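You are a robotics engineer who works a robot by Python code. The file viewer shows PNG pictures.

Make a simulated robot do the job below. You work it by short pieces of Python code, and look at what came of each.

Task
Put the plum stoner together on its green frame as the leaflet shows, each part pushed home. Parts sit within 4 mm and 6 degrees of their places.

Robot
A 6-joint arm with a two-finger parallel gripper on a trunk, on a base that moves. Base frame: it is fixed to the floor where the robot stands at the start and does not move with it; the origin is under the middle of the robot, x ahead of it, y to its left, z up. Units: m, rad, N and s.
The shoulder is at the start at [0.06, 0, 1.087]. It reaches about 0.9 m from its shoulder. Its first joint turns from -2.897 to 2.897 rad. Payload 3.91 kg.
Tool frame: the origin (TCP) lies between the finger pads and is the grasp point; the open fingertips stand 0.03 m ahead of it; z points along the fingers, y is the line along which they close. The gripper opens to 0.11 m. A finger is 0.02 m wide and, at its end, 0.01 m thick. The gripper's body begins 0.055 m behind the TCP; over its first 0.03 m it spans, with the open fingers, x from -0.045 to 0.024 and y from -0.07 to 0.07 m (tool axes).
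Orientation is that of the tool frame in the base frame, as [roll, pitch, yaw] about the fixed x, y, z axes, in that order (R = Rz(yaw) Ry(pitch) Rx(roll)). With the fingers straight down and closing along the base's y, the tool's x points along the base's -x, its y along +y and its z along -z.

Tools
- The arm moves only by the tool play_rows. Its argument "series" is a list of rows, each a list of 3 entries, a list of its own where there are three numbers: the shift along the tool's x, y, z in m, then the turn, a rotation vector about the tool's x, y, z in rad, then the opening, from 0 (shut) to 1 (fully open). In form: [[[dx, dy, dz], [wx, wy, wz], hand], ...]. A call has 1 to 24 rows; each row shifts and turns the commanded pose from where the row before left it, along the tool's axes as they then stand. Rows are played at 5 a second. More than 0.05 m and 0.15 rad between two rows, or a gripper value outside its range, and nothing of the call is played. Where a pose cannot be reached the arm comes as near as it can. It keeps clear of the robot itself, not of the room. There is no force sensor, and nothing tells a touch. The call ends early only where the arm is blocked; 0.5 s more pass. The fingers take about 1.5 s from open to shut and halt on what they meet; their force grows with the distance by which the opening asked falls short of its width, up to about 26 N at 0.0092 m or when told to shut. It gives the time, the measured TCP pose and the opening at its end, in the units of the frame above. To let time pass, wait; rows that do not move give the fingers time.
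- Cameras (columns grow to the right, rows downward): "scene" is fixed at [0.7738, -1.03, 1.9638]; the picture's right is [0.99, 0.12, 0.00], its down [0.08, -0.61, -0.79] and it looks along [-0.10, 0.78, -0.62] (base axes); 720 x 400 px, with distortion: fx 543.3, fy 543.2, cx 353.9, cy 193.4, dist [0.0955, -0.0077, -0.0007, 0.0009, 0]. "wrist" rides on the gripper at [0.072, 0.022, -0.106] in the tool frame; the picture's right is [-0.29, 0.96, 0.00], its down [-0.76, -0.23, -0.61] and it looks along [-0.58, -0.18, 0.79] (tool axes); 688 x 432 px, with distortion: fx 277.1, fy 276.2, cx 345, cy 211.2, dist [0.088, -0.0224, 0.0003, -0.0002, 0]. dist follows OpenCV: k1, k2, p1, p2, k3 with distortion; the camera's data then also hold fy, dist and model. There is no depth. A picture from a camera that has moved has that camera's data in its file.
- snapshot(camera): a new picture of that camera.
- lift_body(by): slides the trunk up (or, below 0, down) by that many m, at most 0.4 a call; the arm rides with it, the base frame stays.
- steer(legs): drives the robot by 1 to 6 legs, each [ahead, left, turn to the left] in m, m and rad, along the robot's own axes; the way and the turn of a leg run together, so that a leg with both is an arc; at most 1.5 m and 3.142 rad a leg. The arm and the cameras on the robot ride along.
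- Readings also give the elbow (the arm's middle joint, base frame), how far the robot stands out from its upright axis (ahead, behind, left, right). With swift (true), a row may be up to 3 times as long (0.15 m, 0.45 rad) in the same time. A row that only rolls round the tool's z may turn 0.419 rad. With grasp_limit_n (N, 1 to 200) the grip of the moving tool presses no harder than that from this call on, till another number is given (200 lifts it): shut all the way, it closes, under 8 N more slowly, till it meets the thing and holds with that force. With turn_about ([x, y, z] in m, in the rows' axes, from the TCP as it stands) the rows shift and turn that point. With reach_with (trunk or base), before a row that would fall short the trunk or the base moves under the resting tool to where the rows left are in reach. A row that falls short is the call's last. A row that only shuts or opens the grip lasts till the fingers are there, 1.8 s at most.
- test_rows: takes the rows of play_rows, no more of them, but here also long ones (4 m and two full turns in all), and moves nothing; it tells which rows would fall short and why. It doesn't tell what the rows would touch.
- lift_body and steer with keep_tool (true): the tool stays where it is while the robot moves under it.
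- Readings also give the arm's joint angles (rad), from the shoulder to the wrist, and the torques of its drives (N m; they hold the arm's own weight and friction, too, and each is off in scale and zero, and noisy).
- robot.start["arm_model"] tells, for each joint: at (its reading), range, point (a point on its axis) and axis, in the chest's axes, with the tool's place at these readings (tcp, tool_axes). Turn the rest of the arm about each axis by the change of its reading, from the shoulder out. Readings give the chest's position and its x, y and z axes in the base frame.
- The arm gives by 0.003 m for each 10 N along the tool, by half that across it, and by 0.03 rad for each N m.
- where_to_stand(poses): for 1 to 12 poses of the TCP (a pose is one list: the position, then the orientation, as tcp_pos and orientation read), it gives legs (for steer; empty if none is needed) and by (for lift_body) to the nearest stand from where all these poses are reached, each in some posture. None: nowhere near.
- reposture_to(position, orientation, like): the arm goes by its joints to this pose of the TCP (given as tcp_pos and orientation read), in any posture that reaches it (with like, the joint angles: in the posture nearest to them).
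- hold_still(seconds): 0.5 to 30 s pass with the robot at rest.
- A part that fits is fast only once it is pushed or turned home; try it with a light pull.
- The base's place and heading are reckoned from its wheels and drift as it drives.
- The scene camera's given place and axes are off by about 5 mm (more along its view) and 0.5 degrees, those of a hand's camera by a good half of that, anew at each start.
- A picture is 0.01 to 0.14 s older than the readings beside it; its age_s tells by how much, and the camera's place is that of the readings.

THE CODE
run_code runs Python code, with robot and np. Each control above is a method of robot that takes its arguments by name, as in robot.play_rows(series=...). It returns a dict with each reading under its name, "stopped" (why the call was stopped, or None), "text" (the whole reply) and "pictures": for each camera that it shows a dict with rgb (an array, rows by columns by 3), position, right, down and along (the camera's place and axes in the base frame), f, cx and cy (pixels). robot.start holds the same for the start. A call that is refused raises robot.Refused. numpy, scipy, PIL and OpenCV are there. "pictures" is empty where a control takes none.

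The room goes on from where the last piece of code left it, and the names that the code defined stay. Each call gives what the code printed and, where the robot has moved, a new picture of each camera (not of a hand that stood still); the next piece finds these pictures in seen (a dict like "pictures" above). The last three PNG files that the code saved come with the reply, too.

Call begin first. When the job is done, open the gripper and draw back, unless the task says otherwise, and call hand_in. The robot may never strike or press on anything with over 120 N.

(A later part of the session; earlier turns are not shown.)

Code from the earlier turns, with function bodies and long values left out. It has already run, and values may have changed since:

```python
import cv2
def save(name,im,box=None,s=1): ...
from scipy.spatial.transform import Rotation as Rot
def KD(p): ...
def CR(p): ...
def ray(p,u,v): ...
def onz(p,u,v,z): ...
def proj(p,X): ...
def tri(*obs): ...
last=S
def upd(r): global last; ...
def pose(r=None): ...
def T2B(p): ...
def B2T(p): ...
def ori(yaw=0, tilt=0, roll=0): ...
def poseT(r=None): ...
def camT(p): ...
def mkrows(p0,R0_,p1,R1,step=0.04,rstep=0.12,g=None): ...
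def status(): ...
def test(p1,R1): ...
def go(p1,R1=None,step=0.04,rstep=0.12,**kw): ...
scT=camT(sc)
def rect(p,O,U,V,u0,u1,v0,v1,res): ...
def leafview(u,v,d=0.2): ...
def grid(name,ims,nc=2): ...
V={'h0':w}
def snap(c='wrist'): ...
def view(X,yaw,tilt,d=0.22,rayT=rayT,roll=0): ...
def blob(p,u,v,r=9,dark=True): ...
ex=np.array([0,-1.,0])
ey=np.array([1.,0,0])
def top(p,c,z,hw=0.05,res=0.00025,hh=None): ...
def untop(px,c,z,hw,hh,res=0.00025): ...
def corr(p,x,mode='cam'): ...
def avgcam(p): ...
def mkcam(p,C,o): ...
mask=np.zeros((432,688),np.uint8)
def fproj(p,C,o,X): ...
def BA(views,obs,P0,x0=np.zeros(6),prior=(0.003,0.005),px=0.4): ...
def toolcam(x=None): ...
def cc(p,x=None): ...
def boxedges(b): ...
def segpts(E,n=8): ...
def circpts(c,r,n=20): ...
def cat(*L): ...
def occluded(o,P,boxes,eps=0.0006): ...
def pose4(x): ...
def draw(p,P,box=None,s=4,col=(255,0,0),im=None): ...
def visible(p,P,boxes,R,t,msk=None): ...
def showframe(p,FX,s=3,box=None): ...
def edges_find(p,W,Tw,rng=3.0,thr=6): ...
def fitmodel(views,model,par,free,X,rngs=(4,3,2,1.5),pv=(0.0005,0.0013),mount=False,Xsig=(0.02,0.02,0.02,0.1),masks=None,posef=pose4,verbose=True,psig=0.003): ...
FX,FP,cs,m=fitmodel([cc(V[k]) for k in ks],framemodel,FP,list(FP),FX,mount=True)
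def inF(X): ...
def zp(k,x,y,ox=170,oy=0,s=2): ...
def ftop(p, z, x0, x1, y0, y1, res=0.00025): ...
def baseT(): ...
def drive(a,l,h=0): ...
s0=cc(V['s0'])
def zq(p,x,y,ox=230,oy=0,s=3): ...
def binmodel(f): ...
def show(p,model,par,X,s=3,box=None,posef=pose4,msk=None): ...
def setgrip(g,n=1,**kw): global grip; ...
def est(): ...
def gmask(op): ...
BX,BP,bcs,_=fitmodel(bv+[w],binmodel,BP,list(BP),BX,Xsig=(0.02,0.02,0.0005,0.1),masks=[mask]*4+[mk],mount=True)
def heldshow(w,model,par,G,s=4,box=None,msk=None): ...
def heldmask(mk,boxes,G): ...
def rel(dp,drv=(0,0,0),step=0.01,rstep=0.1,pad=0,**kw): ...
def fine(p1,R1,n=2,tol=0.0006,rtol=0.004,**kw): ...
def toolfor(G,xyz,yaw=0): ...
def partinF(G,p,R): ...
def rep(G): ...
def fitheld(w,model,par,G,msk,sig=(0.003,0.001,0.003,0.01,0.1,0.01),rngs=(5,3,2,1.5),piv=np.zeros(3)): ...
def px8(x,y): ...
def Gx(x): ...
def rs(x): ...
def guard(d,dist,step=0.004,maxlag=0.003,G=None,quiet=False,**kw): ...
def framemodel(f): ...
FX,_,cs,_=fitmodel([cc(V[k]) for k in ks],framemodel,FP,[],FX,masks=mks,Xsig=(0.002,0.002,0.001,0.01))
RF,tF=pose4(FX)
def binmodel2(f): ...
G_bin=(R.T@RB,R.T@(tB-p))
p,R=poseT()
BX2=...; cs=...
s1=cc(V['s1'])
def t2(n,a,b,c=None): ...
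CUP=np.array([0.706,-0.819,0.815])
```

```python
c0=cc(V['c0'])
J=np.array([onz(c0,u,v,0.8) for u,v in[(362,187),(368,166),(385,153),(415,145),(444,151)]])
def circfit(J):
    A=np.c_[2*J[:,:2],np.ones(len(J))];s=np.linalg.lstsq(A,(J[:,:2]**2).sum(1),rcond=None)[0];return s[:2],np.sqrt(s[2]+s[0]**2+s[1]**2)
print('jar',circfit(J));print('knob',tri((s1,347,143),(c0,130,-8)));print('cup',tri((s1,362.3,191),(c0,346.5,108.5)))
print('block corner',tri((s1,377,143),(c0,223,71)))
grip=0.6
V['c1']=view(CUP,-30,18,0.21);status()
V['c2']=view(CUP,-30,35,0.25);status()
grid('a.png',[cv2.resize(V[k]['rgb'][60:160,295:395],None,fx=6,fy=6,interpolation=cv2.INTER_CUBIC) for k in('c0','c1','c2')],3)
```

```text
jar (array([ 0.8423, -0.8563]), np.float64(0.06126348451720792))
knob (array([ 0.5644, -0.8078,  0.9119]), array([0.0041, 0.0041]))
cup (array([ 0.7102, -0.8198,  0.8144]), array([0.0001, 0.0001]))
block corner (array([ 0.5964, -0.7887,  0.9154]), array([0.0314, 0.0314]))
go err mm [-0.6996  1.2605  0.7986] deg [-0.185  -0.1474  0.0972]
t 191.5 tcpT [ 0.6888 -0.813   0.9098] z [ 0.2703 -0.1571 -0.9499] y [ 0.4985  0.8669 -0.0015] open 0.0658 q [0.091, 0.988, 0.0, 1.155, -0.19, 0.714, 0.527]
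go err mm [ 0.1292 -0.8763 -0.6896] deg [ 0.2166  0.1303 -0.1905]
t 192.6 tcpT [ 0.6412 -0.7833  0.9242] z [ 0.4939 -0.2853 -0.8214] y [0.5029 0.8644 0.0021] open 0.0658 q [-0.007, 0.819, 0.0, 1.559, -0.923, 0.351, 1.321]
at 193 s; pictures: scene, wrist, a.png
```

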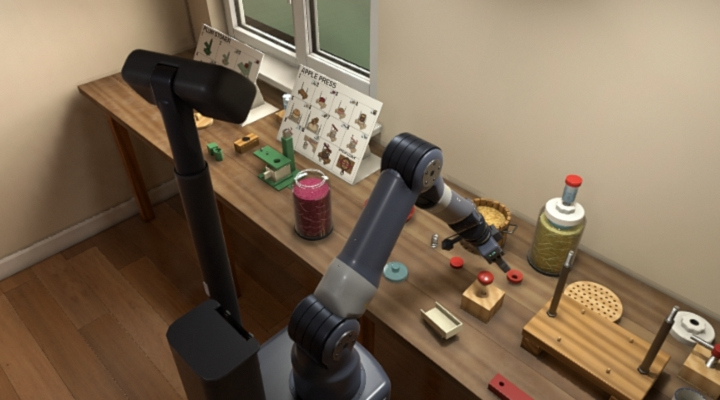

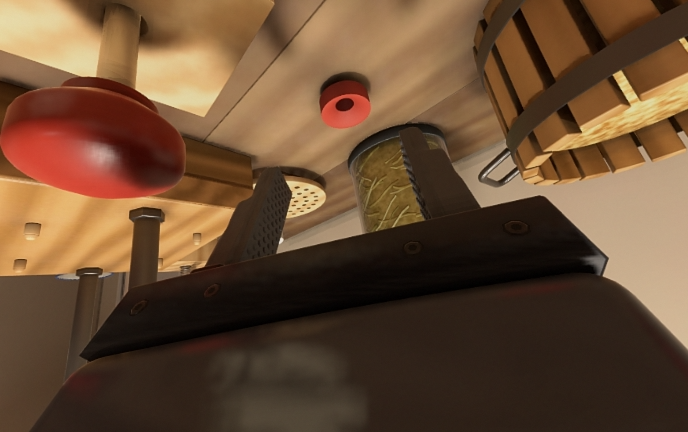

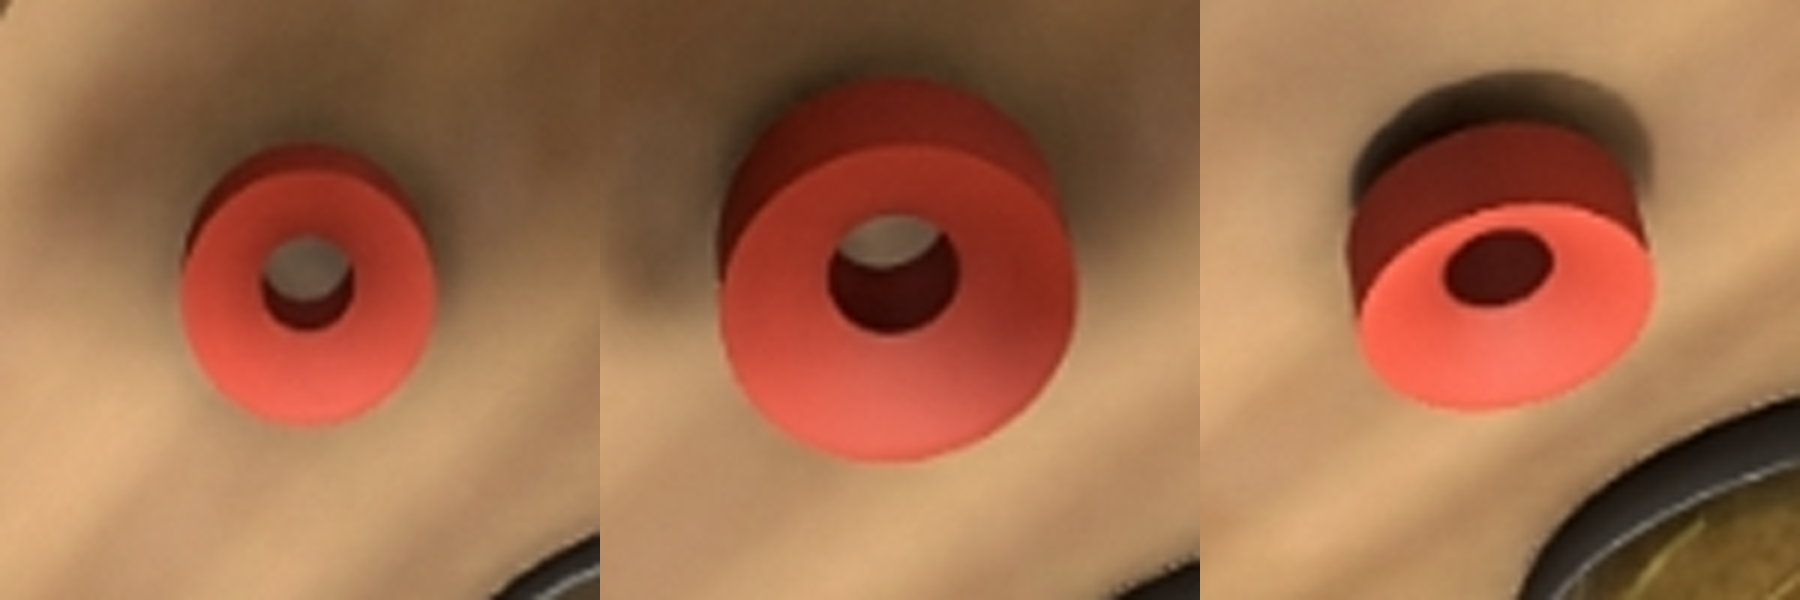

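```python
def arc(c,r,a0,a1,n=12):
    t=np.radians(np.linspace(a0,a1,n))
    return np.array(c)+r*np.c_[np.cos(t),np.sin(t),0*t],np.c_[-np.sin(t),np.cos(t),0*t]
CP=dict(r=0.0205,z1=0.021,z0=0.007,rh=0.0075,zh=0.014)
def cupmodel(f):
    P,T=cat(circpts((0,0,f['z1']),f['r'],32),arc((0,0,f['z0']),f['r'],130,230),circpts((0,0,f['zh']),f['rh'],16))
    return P,T,[]
cv_=[cc(V[k]) for k in('c0','c1','c2')]
print(tri(*[zq(p,x,y,295,60,6) for p,(x,y) in zip(cv_,[(308,298),(298,303),(307,307)])]),tri(*[zq(p,x,y,295,60,6) for p,(x,y) in zip(cv_,[(308,283),(293,272),(298,267)])]))
mk6=gmask(0.066)
CX,CP,cs,_=fitmodel(cv_,cupmodel,CP,list(CP),[0.7095,-0.8197,0.7995,np.radians(-25)],masks=[mask,mk6,mk6],Xsig=(0.003,0.003,0.0003,1e-5))
grid('a.png',[show(c,cupmodel,CP,CX,6,(295,60,395,160)) for c in cs],3)
```

```text
(array([ 0.7081, -0.8191,  0.821 ]), array([0.0004, 0.0004, 0.0003])) (array([ 0.7085, -0.8195,  0.8139]), array([0.0005, 0.0003, 0.0003]))
X [ 0.709  -0.82    0.7995 -0.4363] +- [0.0007 0.0006 0.0003 0.    ] n [60, 60, 60] rms 0.17
{'r': 0.021, 'z1': 0.0221, 'z0': 0.0092, 'rh': 0.0079, 'zh': 0.014}
at 193 s; pictures: a.png
```

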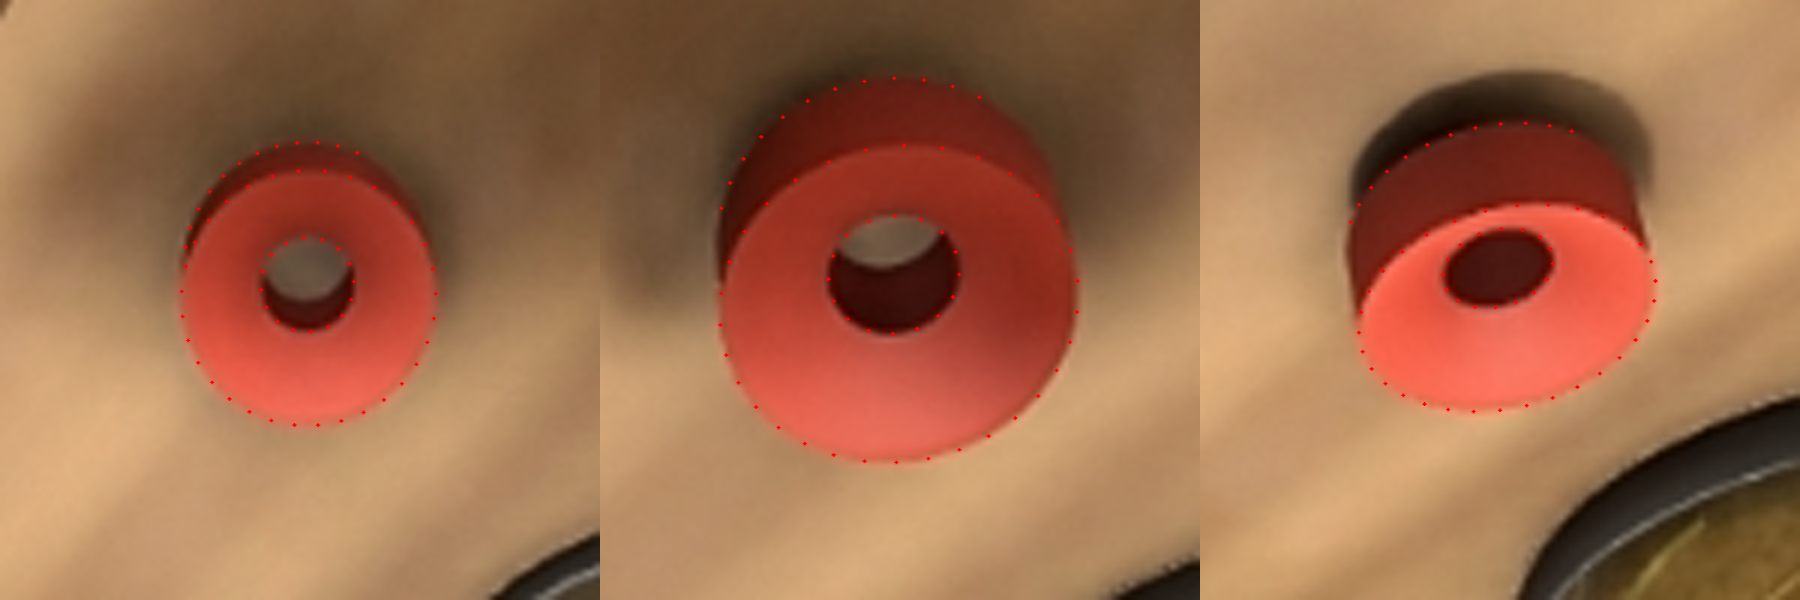

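```python
RC,tC=pose4(CX)
Rg=ori(-30,12);pg=tC+np.array([0,0,0.017])-0.0235*Rg[:,2]
go([0.675,-0.805,0.92],ori(-30,15))
go(pg-0.03*Rg[:,2],Rg,step=0.02)
p,R,w=fine(pg-0.02*Rg[:,2],Rg);w=cc(w)
CX1,_,cs,_=fitmodel([w],cupmodel,CP,[],CX,masks=[mk6],Xsig=(0.003,0.003,0.0003,1e-5),pv=(1e-6,1e-6));print((CX1-CX)*1000)
save('a.png',show(w,cupmodel,CP,CX,5,(250,90,450,250),msk=mk6))
```

```text
go err mm [ 0.5289 -0.5963  1.1   ] deg [-0.1678 -0.115   0.1591]
go err mm [-0.1183  1.0784  1.0362] deg [-0.0448 -0.0112  0.0612]
fine err mm [ 0.2699  0.2419 -0.3679] deg [-0.1093 -0.1213  0.0375]
X [ 0.7096 -0.8201  0.7997 -0.4363] +- [0.0001 0.0002 0.0002 0.    ] n [59] rms 0.22
[ 0.6076 -0.0952  0.1649 -0.    ]
at 195 s; pictures: scene, wrist, a.png
```

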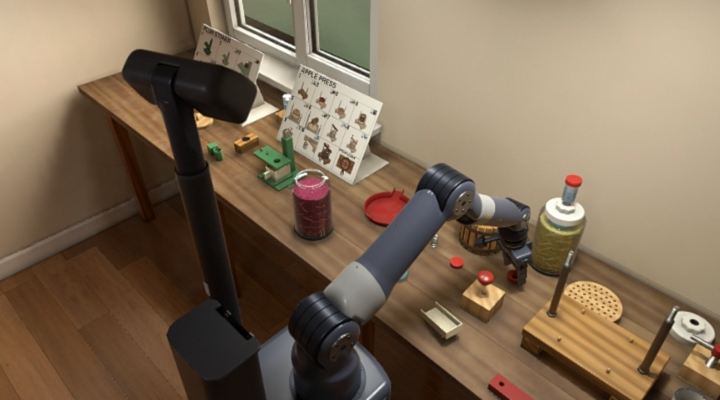

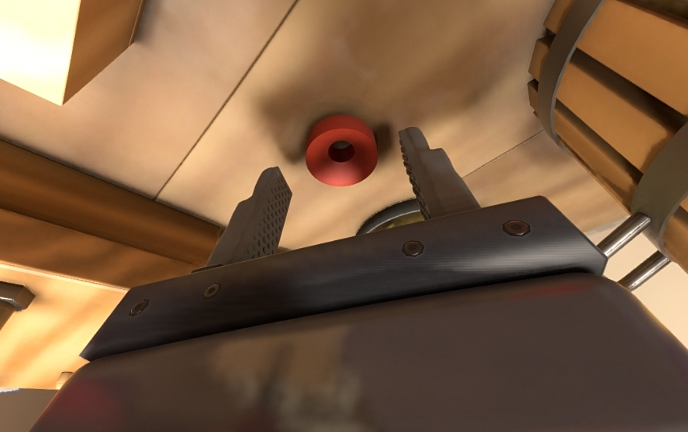

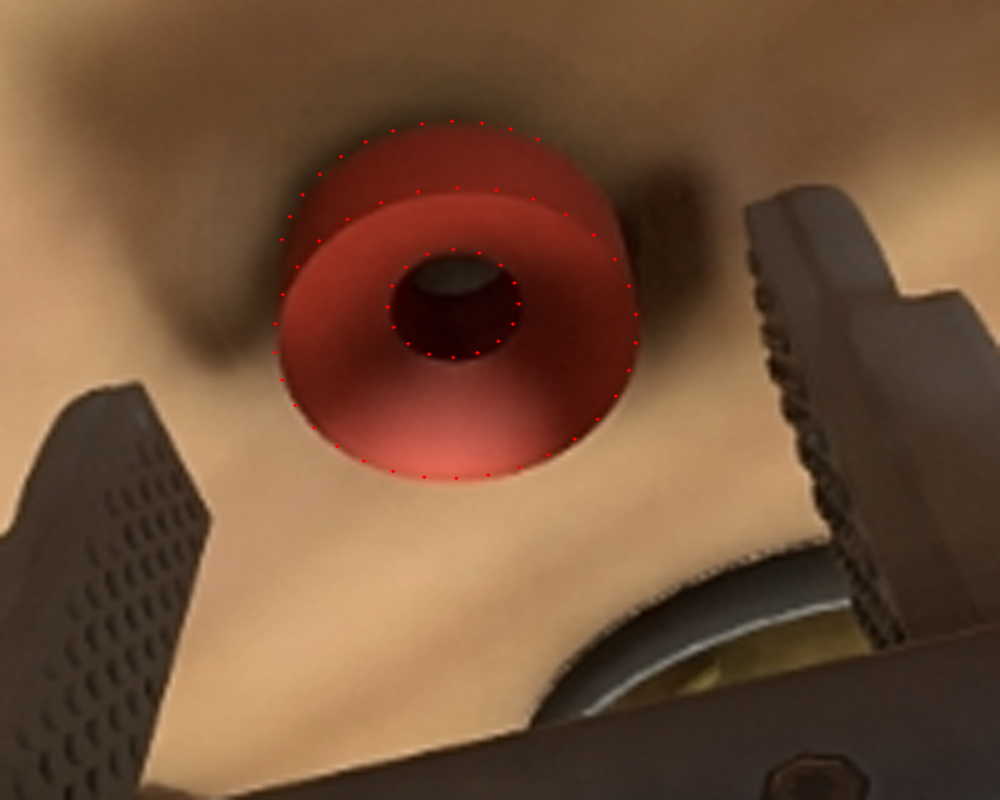

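```python
pg=pg+np.array([0.0004,0,-0.0005])
go(pg,Rg,step=0.01)
p,R,w=fine(pg,Rg,n=1)
G_cup=(R.T@RC,R.T@(CX1[:3]-p));print(G_cup)
setgrip(0.0,1);setgrip(0.0,2)
p,R,w0=est()
rel([0,0,0.03],step=0.01)
go([0.68,-0.80,0.96],Rg)
p,R,w=est();mk=gmask(last['opening'])
G_cup2=fitheld(w,cupmodel,CP,G_cup,mk,sig=(0.002,0.002,0.002,0.02,0.05,0.02),piv=np.array([0,0,0.023]))
print(G_cup2)
grid('a.png',[heldshow(x,cupmodel,CP,g_,6,(280,120,400,230),mk) for x,g_ in((w0,G_cup),(w,G_cup2))])
```

```text
go err mm [-0.2803 -0.9151 -0.3194] deg [-0.1991 -0.0545  0.0372]
fine err mm [ 0.2433  0.1812 -0.356 ] deg [ 0.3936  0.0016 -0.2775]
(array([[-0.9746,  0.0913, -0.2045],
       [ 0.092 ,  0.9957,  0.0059],
       [ 0.2042, -0.013 , -0.9788]]), array([ 0.0031, -0.0005,  0.0392]))
opening 0.0413
opening 0.0413
go err mm [-0.0414 -0.8699 -0.1   ] deg [ 0.4186 -0.0135  0.2608]
X [ 0.0002  0.0003  0.0002 -0.0025 -0.0023  0.0005] +- [0.0003 0.0002 0.0006 0.0111 0.0105 0.0197] n [44] rms 0.22
(array([[-0.9751,  0.0908, -0.2022],
       [ 0.092 ,  0.9958,  0.0034],
       [ 0.2017, -0.0153, -0.9793]]), array([ 0.0033, -0.0001,  0.0394]))
at 201 s; pictures: scene, wrist, a.png
```

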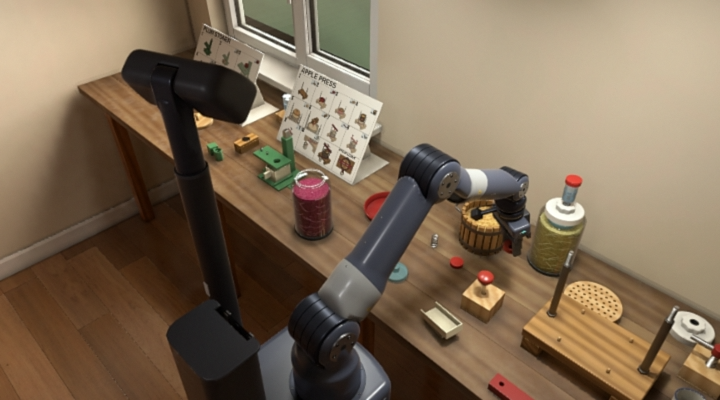

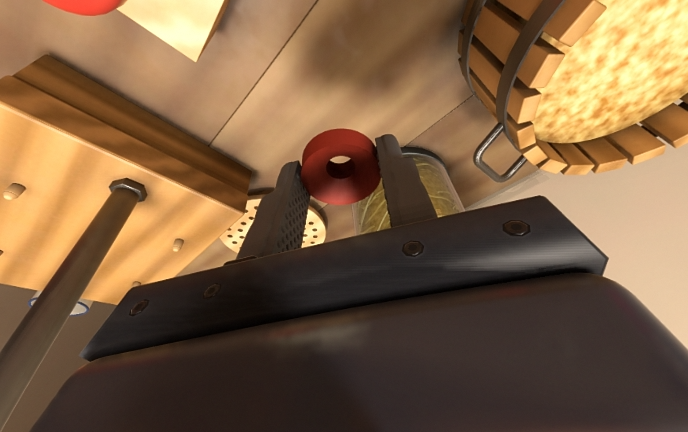

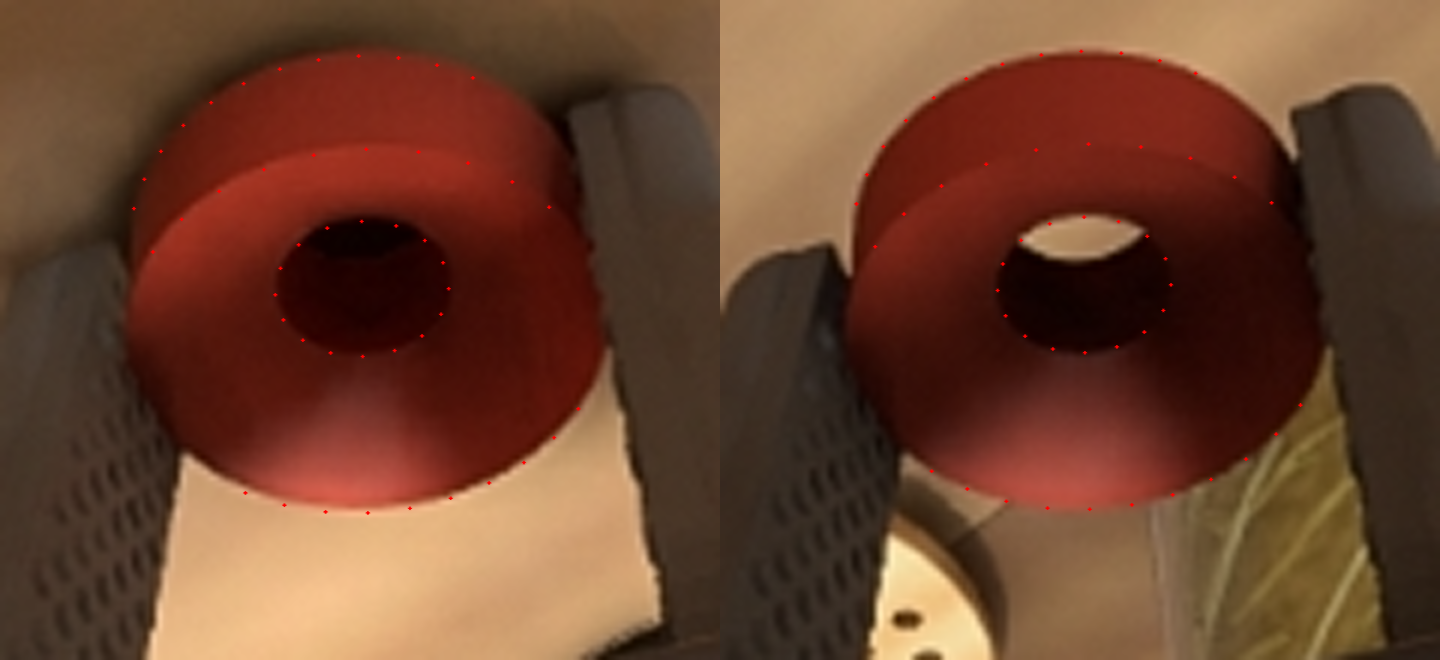

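```python
G_cup=G_cup2
go([0.62,-0.76,1.10],ori(-15,8))
go([0.46,-0.76,1.16],ori(0,0))
V['s2']=snap();s2=cc(V['s2'])
im=rect(s2,np.array([0.5,-0.75,0.8]),ex,ey,-0.4,0.4,-0.2,0.25,0.0006)
for a in(0.38,0.516): 
    y=int((0.75-a)/0.0006);im[y,::6]=(0,0,255)
save('a.png',im);print(baseT())
```

```text
go err mm [-0.8233  0.105   0.    ] deg [-0.1977 -0.3842 -0.3343]
go err mm [-0.2747  1.2287  0.3   ] deg [0.0339 0.1719 0.0339]
[ 0.0252 -0.717  -0.029 ]
at 204 s; pictures: scene, wrist, a.png
```

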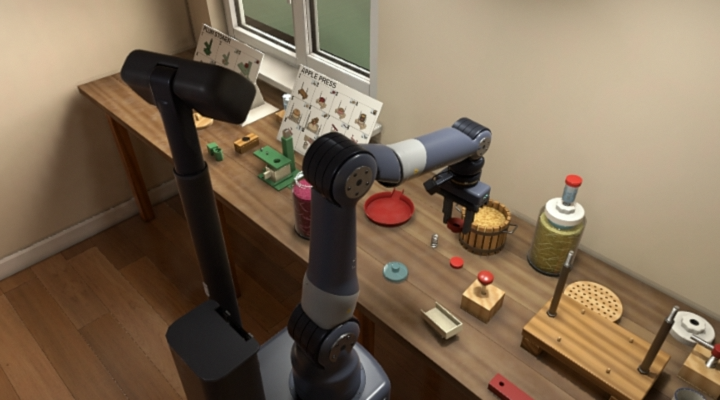

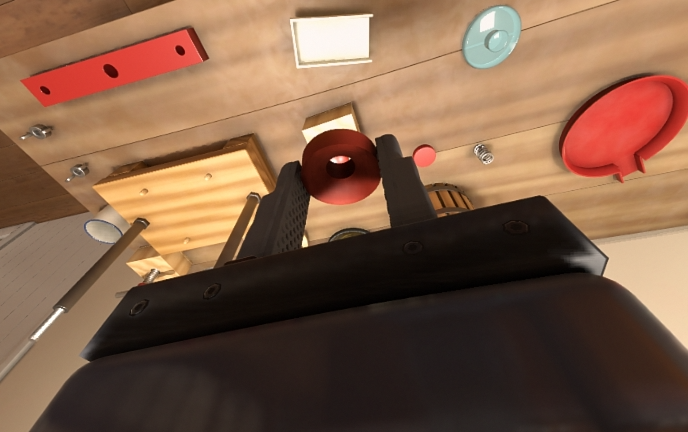

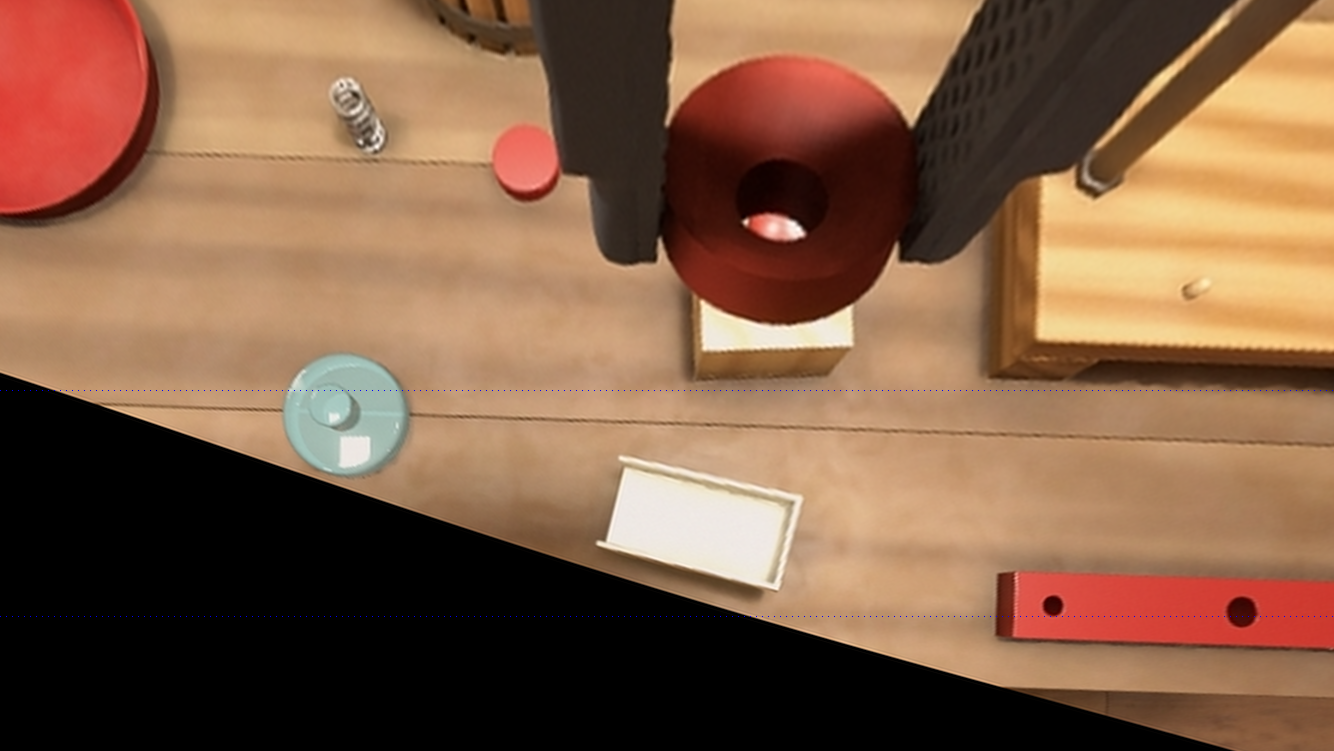

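```python
r=upd(robot.steer(legs=[[-0.035,0.90,0]]));print(baseT());status()
go([0.52,0.13,1.08],ori(0,5));V['g0']=snap()
FX=np.array([0.57,0.03,0.8,-0.032])
mkc=heldmask(gmask(last['opening']),[(-0.021,0.021,-0.021,0.021,0.009,0.022)],G_cup)
save('a.png',show(cc(V['g0']),framemodel,FP,FX,4,(130,20,430,260),msk=mkc))
```

```text
[ 0.0209  0.1715 -0.034 ]
t 208.5 tcpT [0.4551 0.1262 1.1602] z [-0.002  -0.0016 -1.    ] y [ 0.0044  1.     -0.0016] open 0.0413 q [0.087, 0.227, 0.0, 1.503, -0.002, 1.414, -0.117]
go err mm [ 0.9373  0.5953 -0.7   ] deg [-0.2616  0.188  -0.3896]
at 210 s; pictures: scene, wrist, a.png
```

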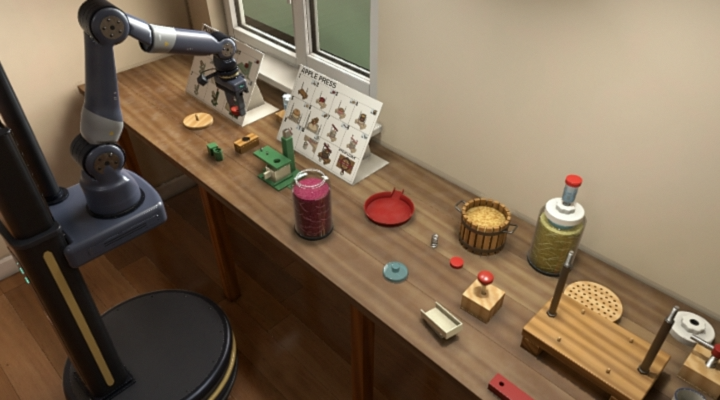

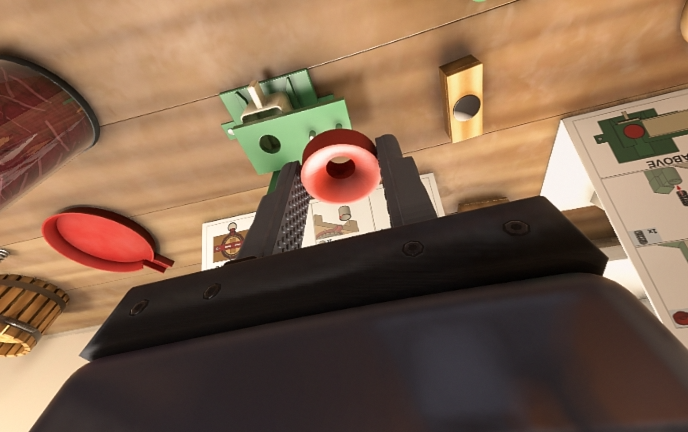

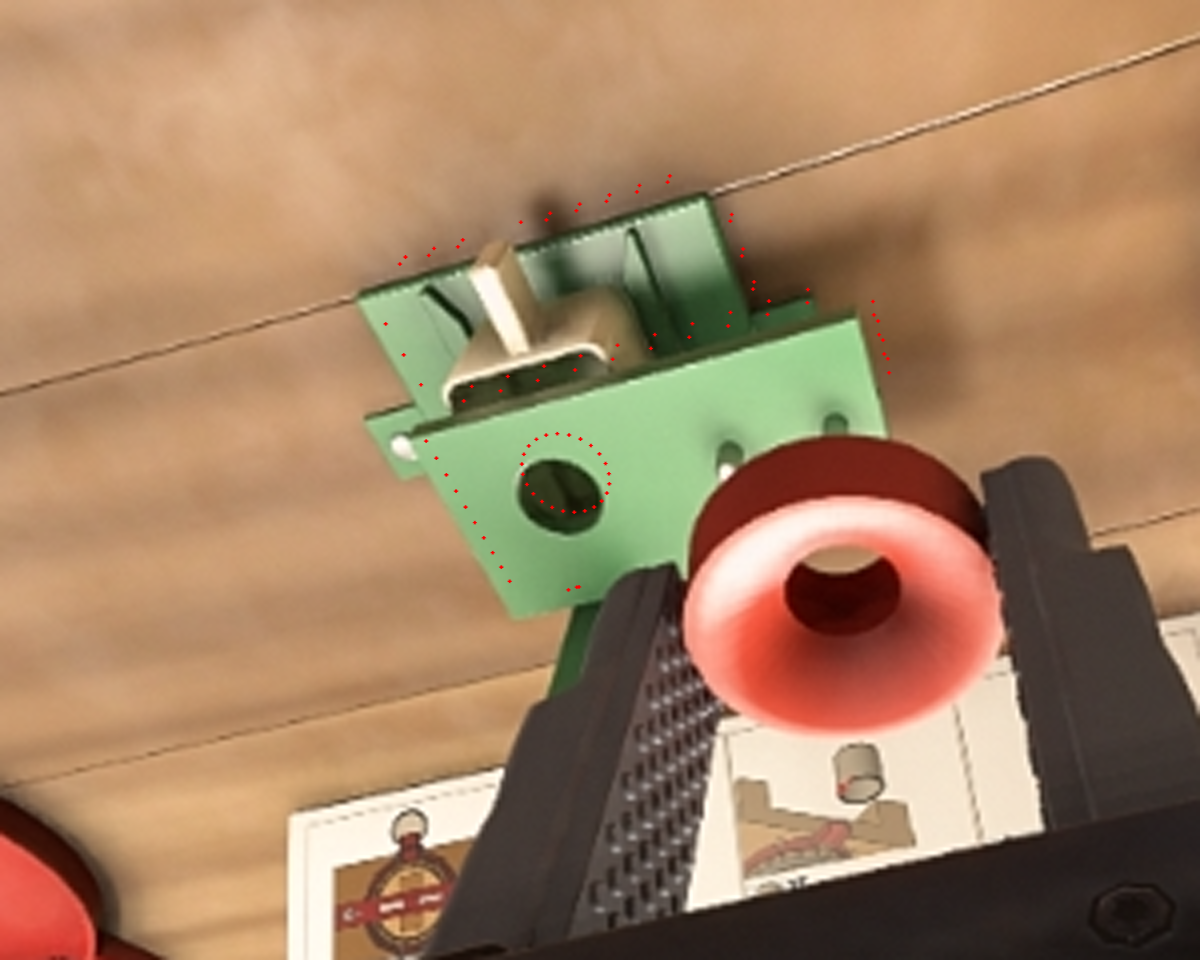

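```python
g0=cc(V['g0']);h=onz(g0,270,144,0.8757);FX[:2]=h[:2];print(h)
FX,_,cs,_=fitmodel([g0],framemodel,FP,[],FX,masks=[mkc],Xsig=(0.01,0.01,0.0005,0.05))
go([0.585,0.03,1.05],ori(0,0));V['g1']=snap()
go([0.55,0.11,0.99],ori(0,8));V['g2']=snap()
G_cup=(G_cup[0]@Rot.from_euler('z',-np.arctan2(G_cup[0][1,0],G_cup[0][1,1])).as_matrix(),G_cup[1]);print(G_cup)
p1,R1=toolfor(G_cup,(-0.003,0,0.0756+0.05));go(p1,R1);V['g3']=snap()
ks=['g0','g1','g2','g3']
FX,_,cs,_=fitmodel([cc(V[k]) for k in ks],framemodel,FP,[],FX,masks=[mkc]*4,Xsig=(0.02,0.02,0.001,0.1))
RF,tF=pose4(FX)
grid('a.png',[show(c,framemodel,FP,FX,3,msk=mkc) for c in cs],2)
```

```text
[0.5766 0.0252 0.8757]
X [ 0.5765  0.0244  0.7998 -0.0376] +- [0.0007 0.0007 0.0005 0.0042] n [84] rms 0.48
go err mm [-0.8773 -0.6645  0.    ] deg [ 0.2634 -0.2288  0.1491]
go err mm [ 1.0581 -0.9276  1.1   ] deg [-0.034   0.2077  0.2012]
(array([[-0.9793,  0.0007, -0.2022],
       [ 0.    ,  1.    ,  0.0034],
       [ 0.2022,  0.0033, -0.9793]]), array([ 0.0033, -0.0001,  0.0394]))
go err mm [-0.3193  1.3055 -1.0196] deg [-0.1057 -0.0752  0.0858]
X [ 0.5763  0.0241  0.7998 -0.0378] +- [0.0003 0.0003 0.0003 0.0015] n [85, 100, 83, 75] rms 0.51
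at 214 s; pictures: scene, wrist, a.png
```

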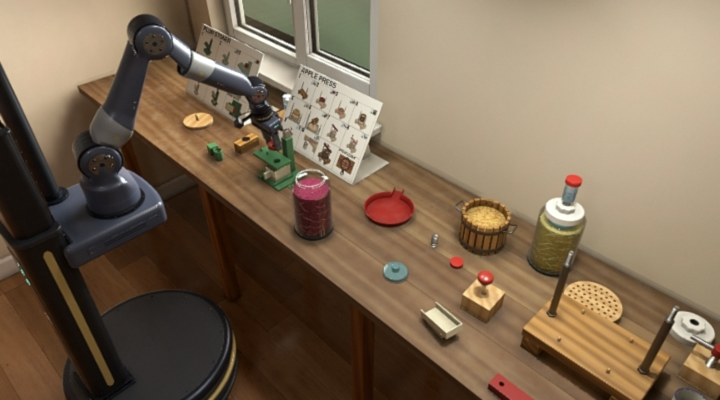

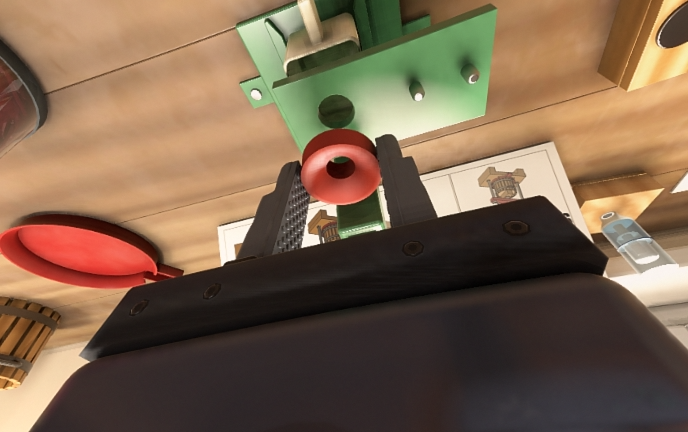

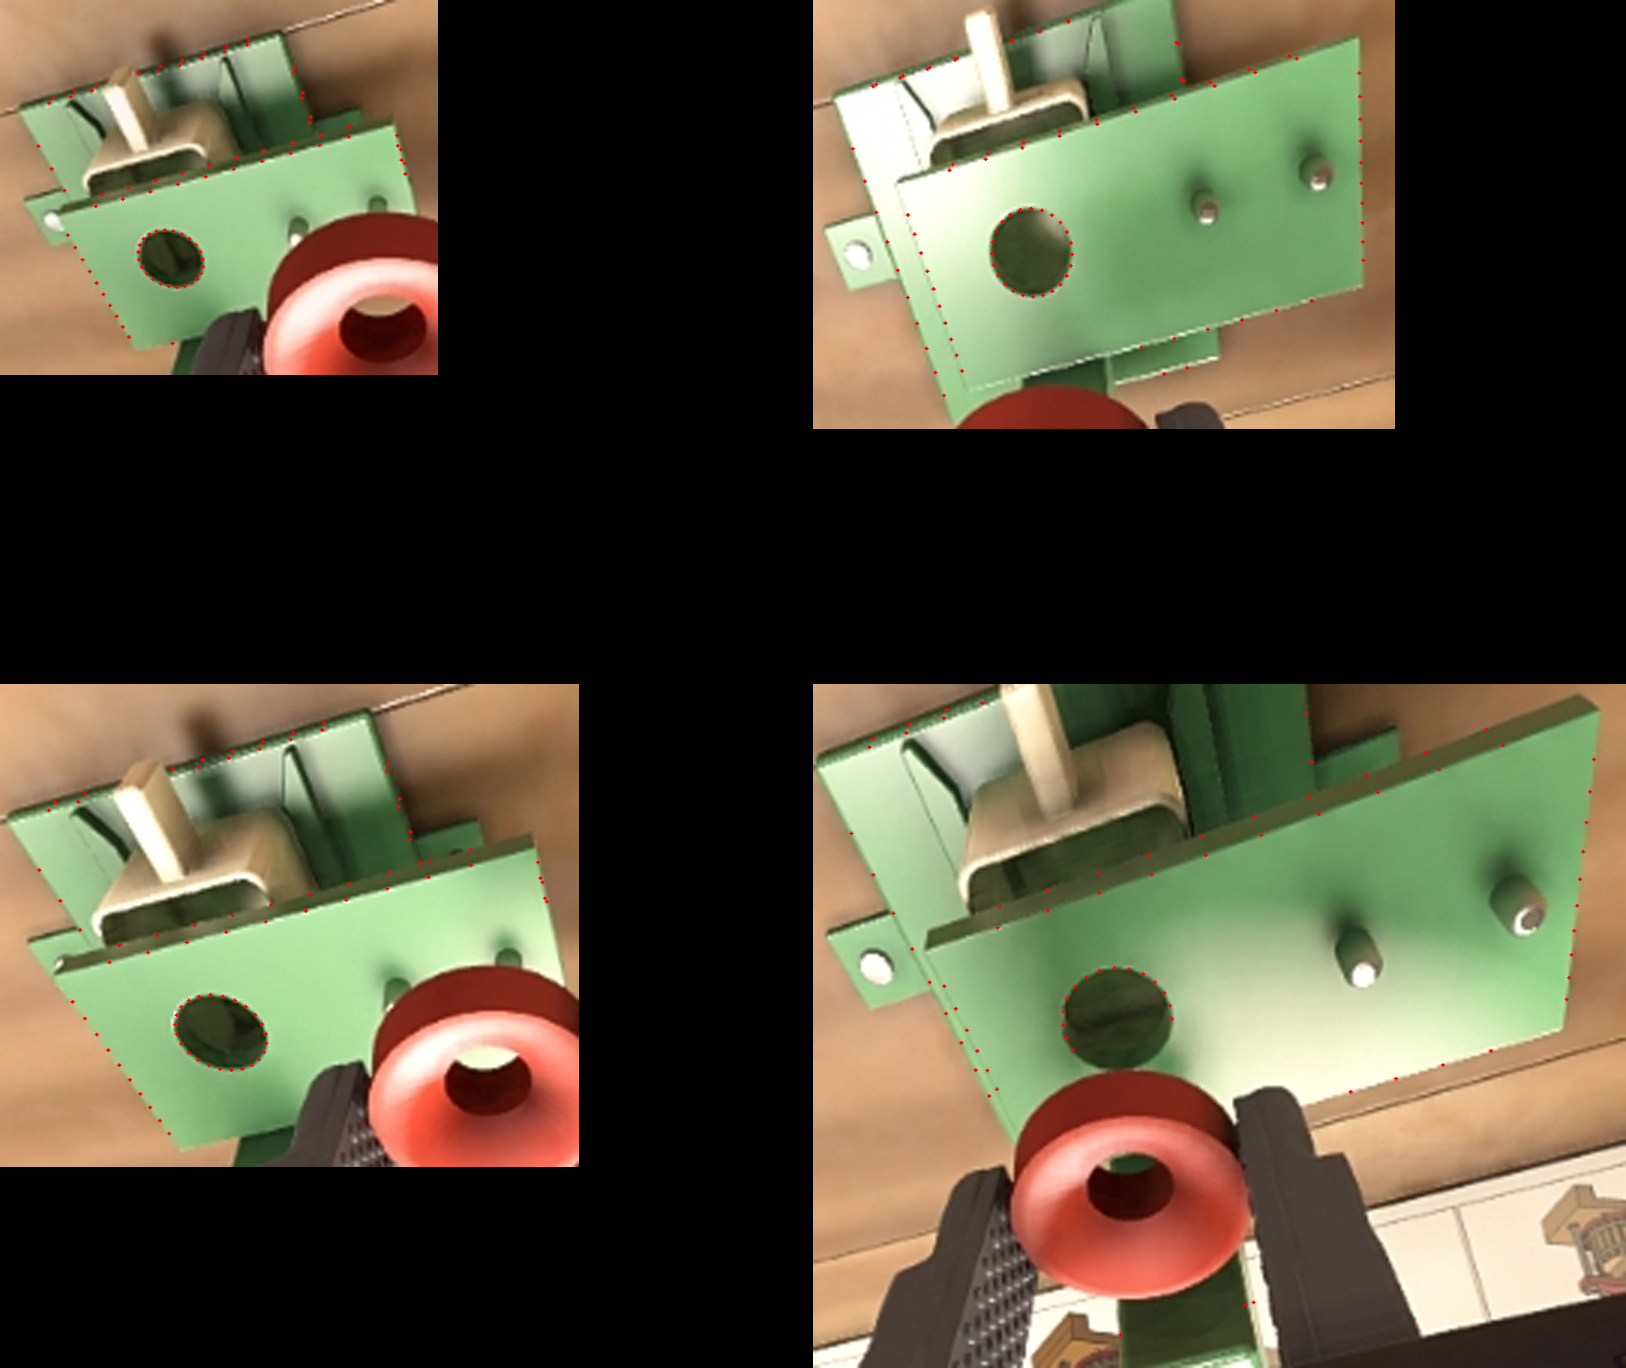

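```python
CURMASK=mkc
def vest(msk=None):
    w=cc(snap());msk=CURMASK if msk is None else msk
    _,_,cs,_=fitmodel([w],framemodel,FP,[],FX,masks=[msk],Xsig=(1e-5,1e-5,1e-5,1e-5),pv=(0.0007,0.0015),rngs=(3,2,1.5),verbose=False)
    c=cs[0];tc=toolcam();R=CR(c)@CR(tc).T
    return c['position']-R@tc['position'],R,c
def vfine(G,xyz,n=3,tol=0.0004,rtol=0.007,yaw=0):
    p1,R1=toolfor(G,xyz,yaw)
    for i in range(n+1):
        p,R,w=vest();a,b=partinF(G,p,R);print('  part',(a*1000).round(1),b.round(2))
        e=np.array(xyz)-a;dr=Rot.from_matrix(R1@R.T).as_rotvec()
        if i==n or (np.abs(e[:2]).max()<tol and abs(e[2])<0.001 and np.abs(dr).max()<rtol): break
        if np.abs(dr).max()<rtol: rel(RF@e*0.85,pad=2)
        else: rel(p1-p,dr,pad=2)
    return p,R,w
p1,R1=toolfor(G_cup,(0,0,0.0756+0.006));go(p1,R1,step=0.015)
p,R,w=vfine(G_cup,(0,0,0.0756+0.004))
save('a.png',show(w,framemodel,FP,FX,4,(230,40,540,250),msk=mkc))
```

```text
go err mm [ 0.3822  0.192  -0.2177] deg [-0.1057 -0.0752  0.097 ]
  part [ 0.1 -0.8 81. ] [-0.12  0.01 -0.01]
  part [ 0.1  0.3 80.4] [-0.09 -0.01  0.05]
at 215 s; pictures: scene, wrist, a.png
```

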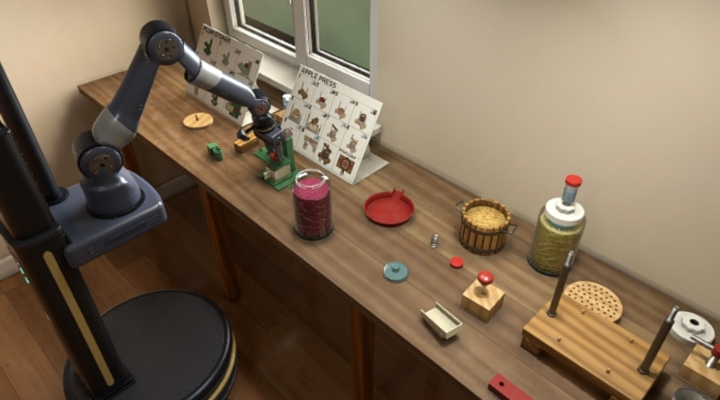

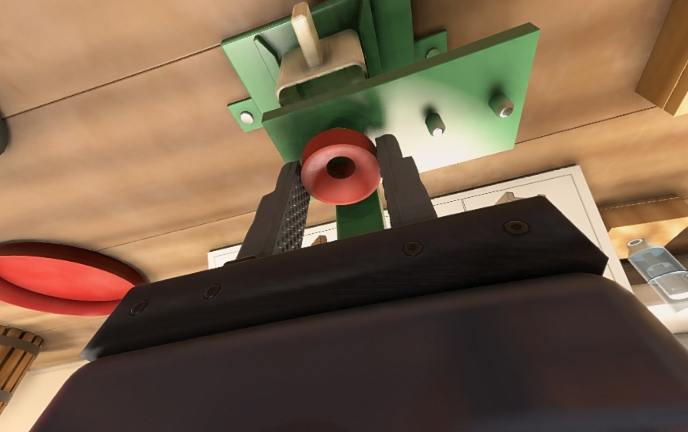

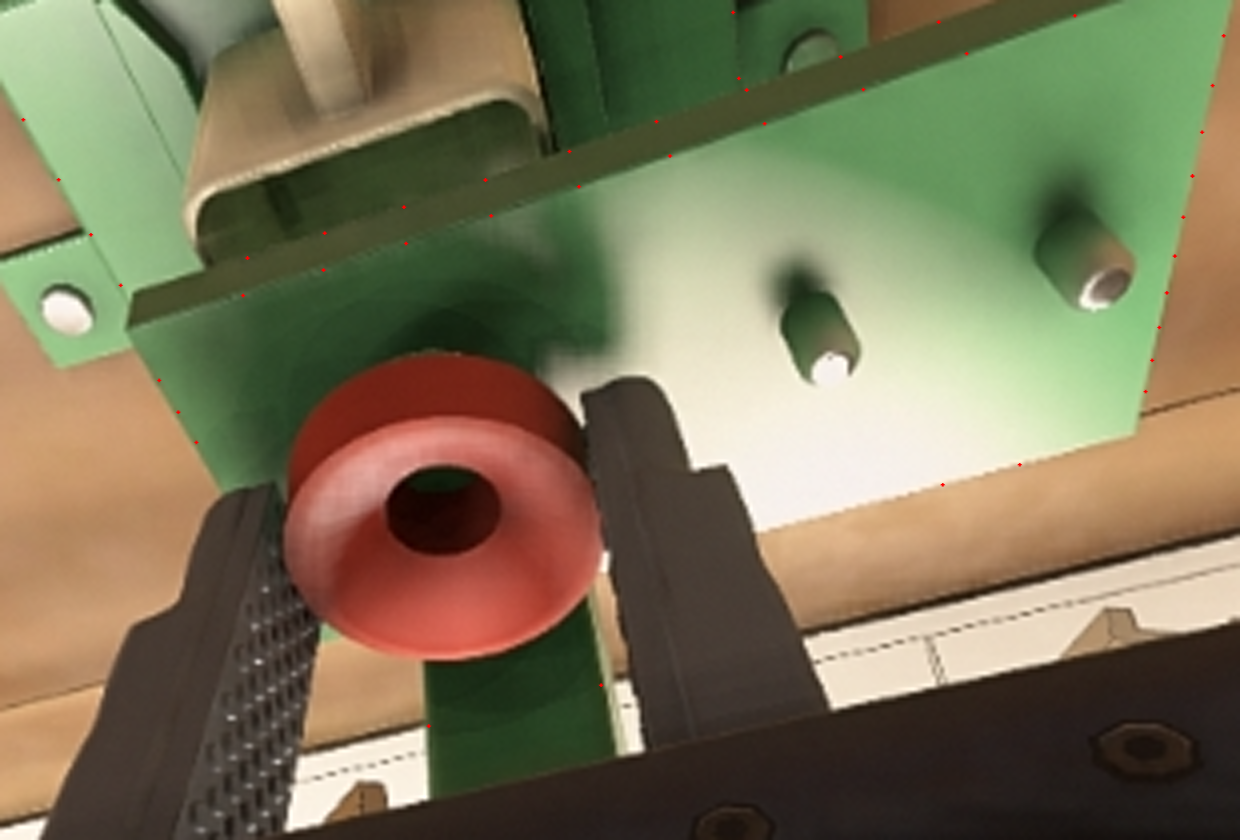

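```python
def vguard(d,dist,step=0.002,maxlag=0.003,G=None):
    d=np.array(d,float);d/=np.linalg.norm(d);p0,R0_,w=vest();done=0
    while done<dist-1e-9:
        s_=min(step,dist-done);r=rel(d*s_,step=0.003,pad=1);done+=s_
        p,R,w=vest();mv=p-p0;lag=done-mv@d;side=mv-d*(mv@d);a,b=partinF(G,p,R)
        print('cmd %.1f lag %.1f part %s %s'%(done*1000,lag*1000,(a*1000).round(1),b.round(1)),'tq',[round(t,1) for t in last['joint torques']],last['opening'])
        if r['stopped'] or lag>maxlag or np.linalg.norm(side)>maxlag+0.001: print('guard halt');return False,p,R,w
    return True,p,R,w
ok,p,R,w=vguard([0,0,-1],0.018,0.002,0.003,G_cup)
save('a.png',heldshow(w,cupmodel,CP,G_cup,6,(250,90,450,240),gmask(last['opening'])))
```

```text
cmd 2.0 lag -0.3 part [ 0.3  0.3 78.1] [-0.1  0.   0. ] tq [-0.3, -21.0, -0.0, -4.0, 0.0, -0.2, 0.0] 0.0413
cmd 4.0 lag -0.1 part [-0.4  0.5 76.2] [-0.1 -0.   0. ] tq [0.2, -21.1, -0.0, -4.1, 0.1, -0.2, -0.0] 0.0413
cmd 6.0 lag -0.3 part [-0.2 -0.1 74.1] [-0.  0.  0.] tq [0.2, -21.2, 0.1, -4.1, 0.1, -0.2, -0.0] 0.0413
cmd 8.0 lag -0.6 part [ 0.1  0.1 71.8] [-0.  0.  0.] tq [-0.3, -21.3, 0.1, -4.3, 0.0, -0.2, 0.0] 0.0413
cmd 10.0 lag -0.1 part [-0.5  0.2 70.3] [-0.1  0.  -0. ] tq [0.1, -21.0, 0.1, -4.2, 0.1, -0.1, -0.1] 0.0413
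cmd 12.0 lag -0.2 part [-0.1 -0.3 68.2] [-0.1 -0.   0.2] tq [0.3, -21.3, 0.1, -4.2, 0.1, -0.2, -0.0] 0.0413
cmd 14.0 lag 1.6 part [ 0.3 -0.1 67.9] [-0.2 -0.1  0.2] tq [-1.0, -19.3, 0.0, -3.4, 0.0, -0.1, 0.1] 0.0413
cmd 16.0 lag 3.5 part [ 0.4 -0.  67.9] [-0.2 -0.1  0.1] tq [-0.4, -17.4, 0.0, -3.2, -0.2, -0.3, 0.1] 0.0413
guard halt
at 220 s; pictures: scene, wrist, a.png
```

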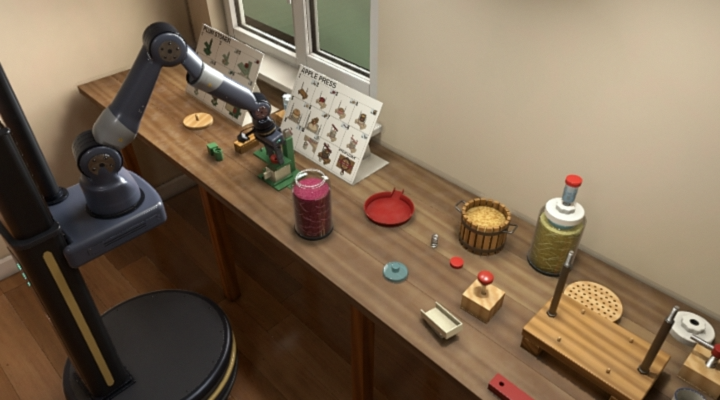

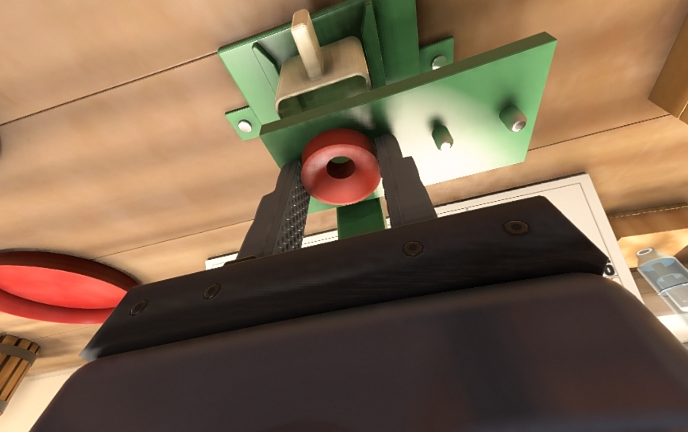

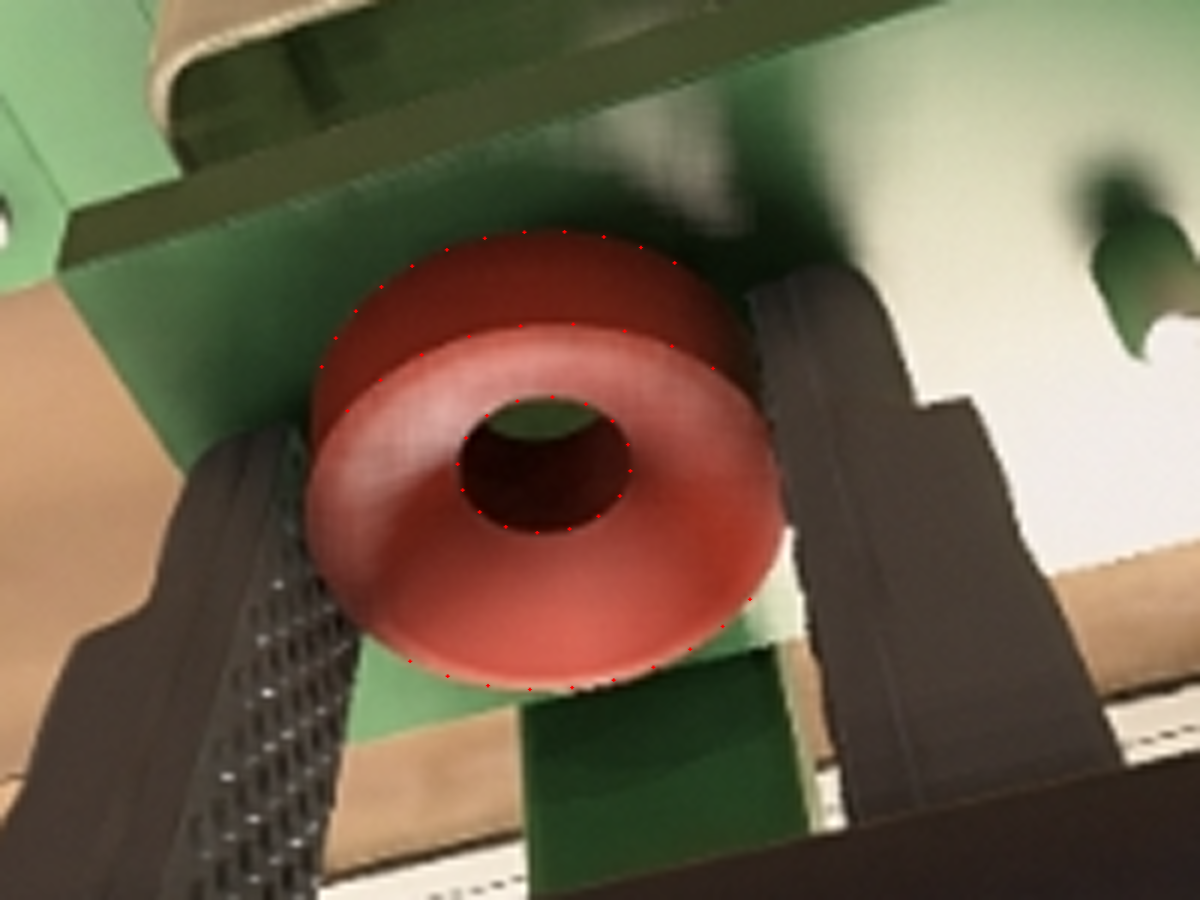

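```python
ok,p,R,w=vguard([0,0,-1],0.004,0.002,0.005,G_cup)
rel([0,0,0.007],step=0.003,pad=1)
p,R,w=vest();print(partinF(G_cup,p,R),last['joint torques'])
ok,p,R,w=vguard([0,0,1],0.003,0.001,0.003,G_cup)
save('a.png',heldshow(w,cupmodel,CP,G_cup,6,(250,90,450,240),gmask(last['opening'])))
```

```text
cmd 2.0 lag 2.0 part [ 0.5 -0.1 67.9] [-0.2 -0.3  0.1] tq [-1.0, -12.0, 0.0, -1.7, 0.2, -0.1, -0.0] 0.0413
cmd 4.0 lag 4.0 part [ 0.5 -0.1 67.9] [-0.2 -0.3  0.1] tq [-1.3, -11.8, 0.0, -1.4, 0.1, 0.0, 0.0] 0.0413
(array([ 0.0005, -0.0001,  0.0679]), array([-0.2095, -0.1924,  0.1366])) [0.32, -18.73, 0.07, -3.16, 0.03, 0.02, -0.02]
cmd 1.0 lag 0.9 part [ 0.2 -0.  68. ] [-0.1 -0.2  0.2] tq [0.9, -19.9, 0.0, -3.5, 0.1, 0.1, -0.0] 0.0413
cmd 2.0 lag 1.1 part [-0.3  0.2 68.8] [-0.1  0.1  0.1] tq [0.4, -21.8, 0.0, -4.0, 0.1, -0.2, -0.1] 0.0413
cmd 3.0 lag 2.1 part [-0.   0.2 68.9] [-0.1  0.   0.1] tq [0.2, -21.4, -0.0, -4.3, 0.1, -0.1, -0.0] 0.0413
at 223 s; pictures: scene, wrist, a.png
```

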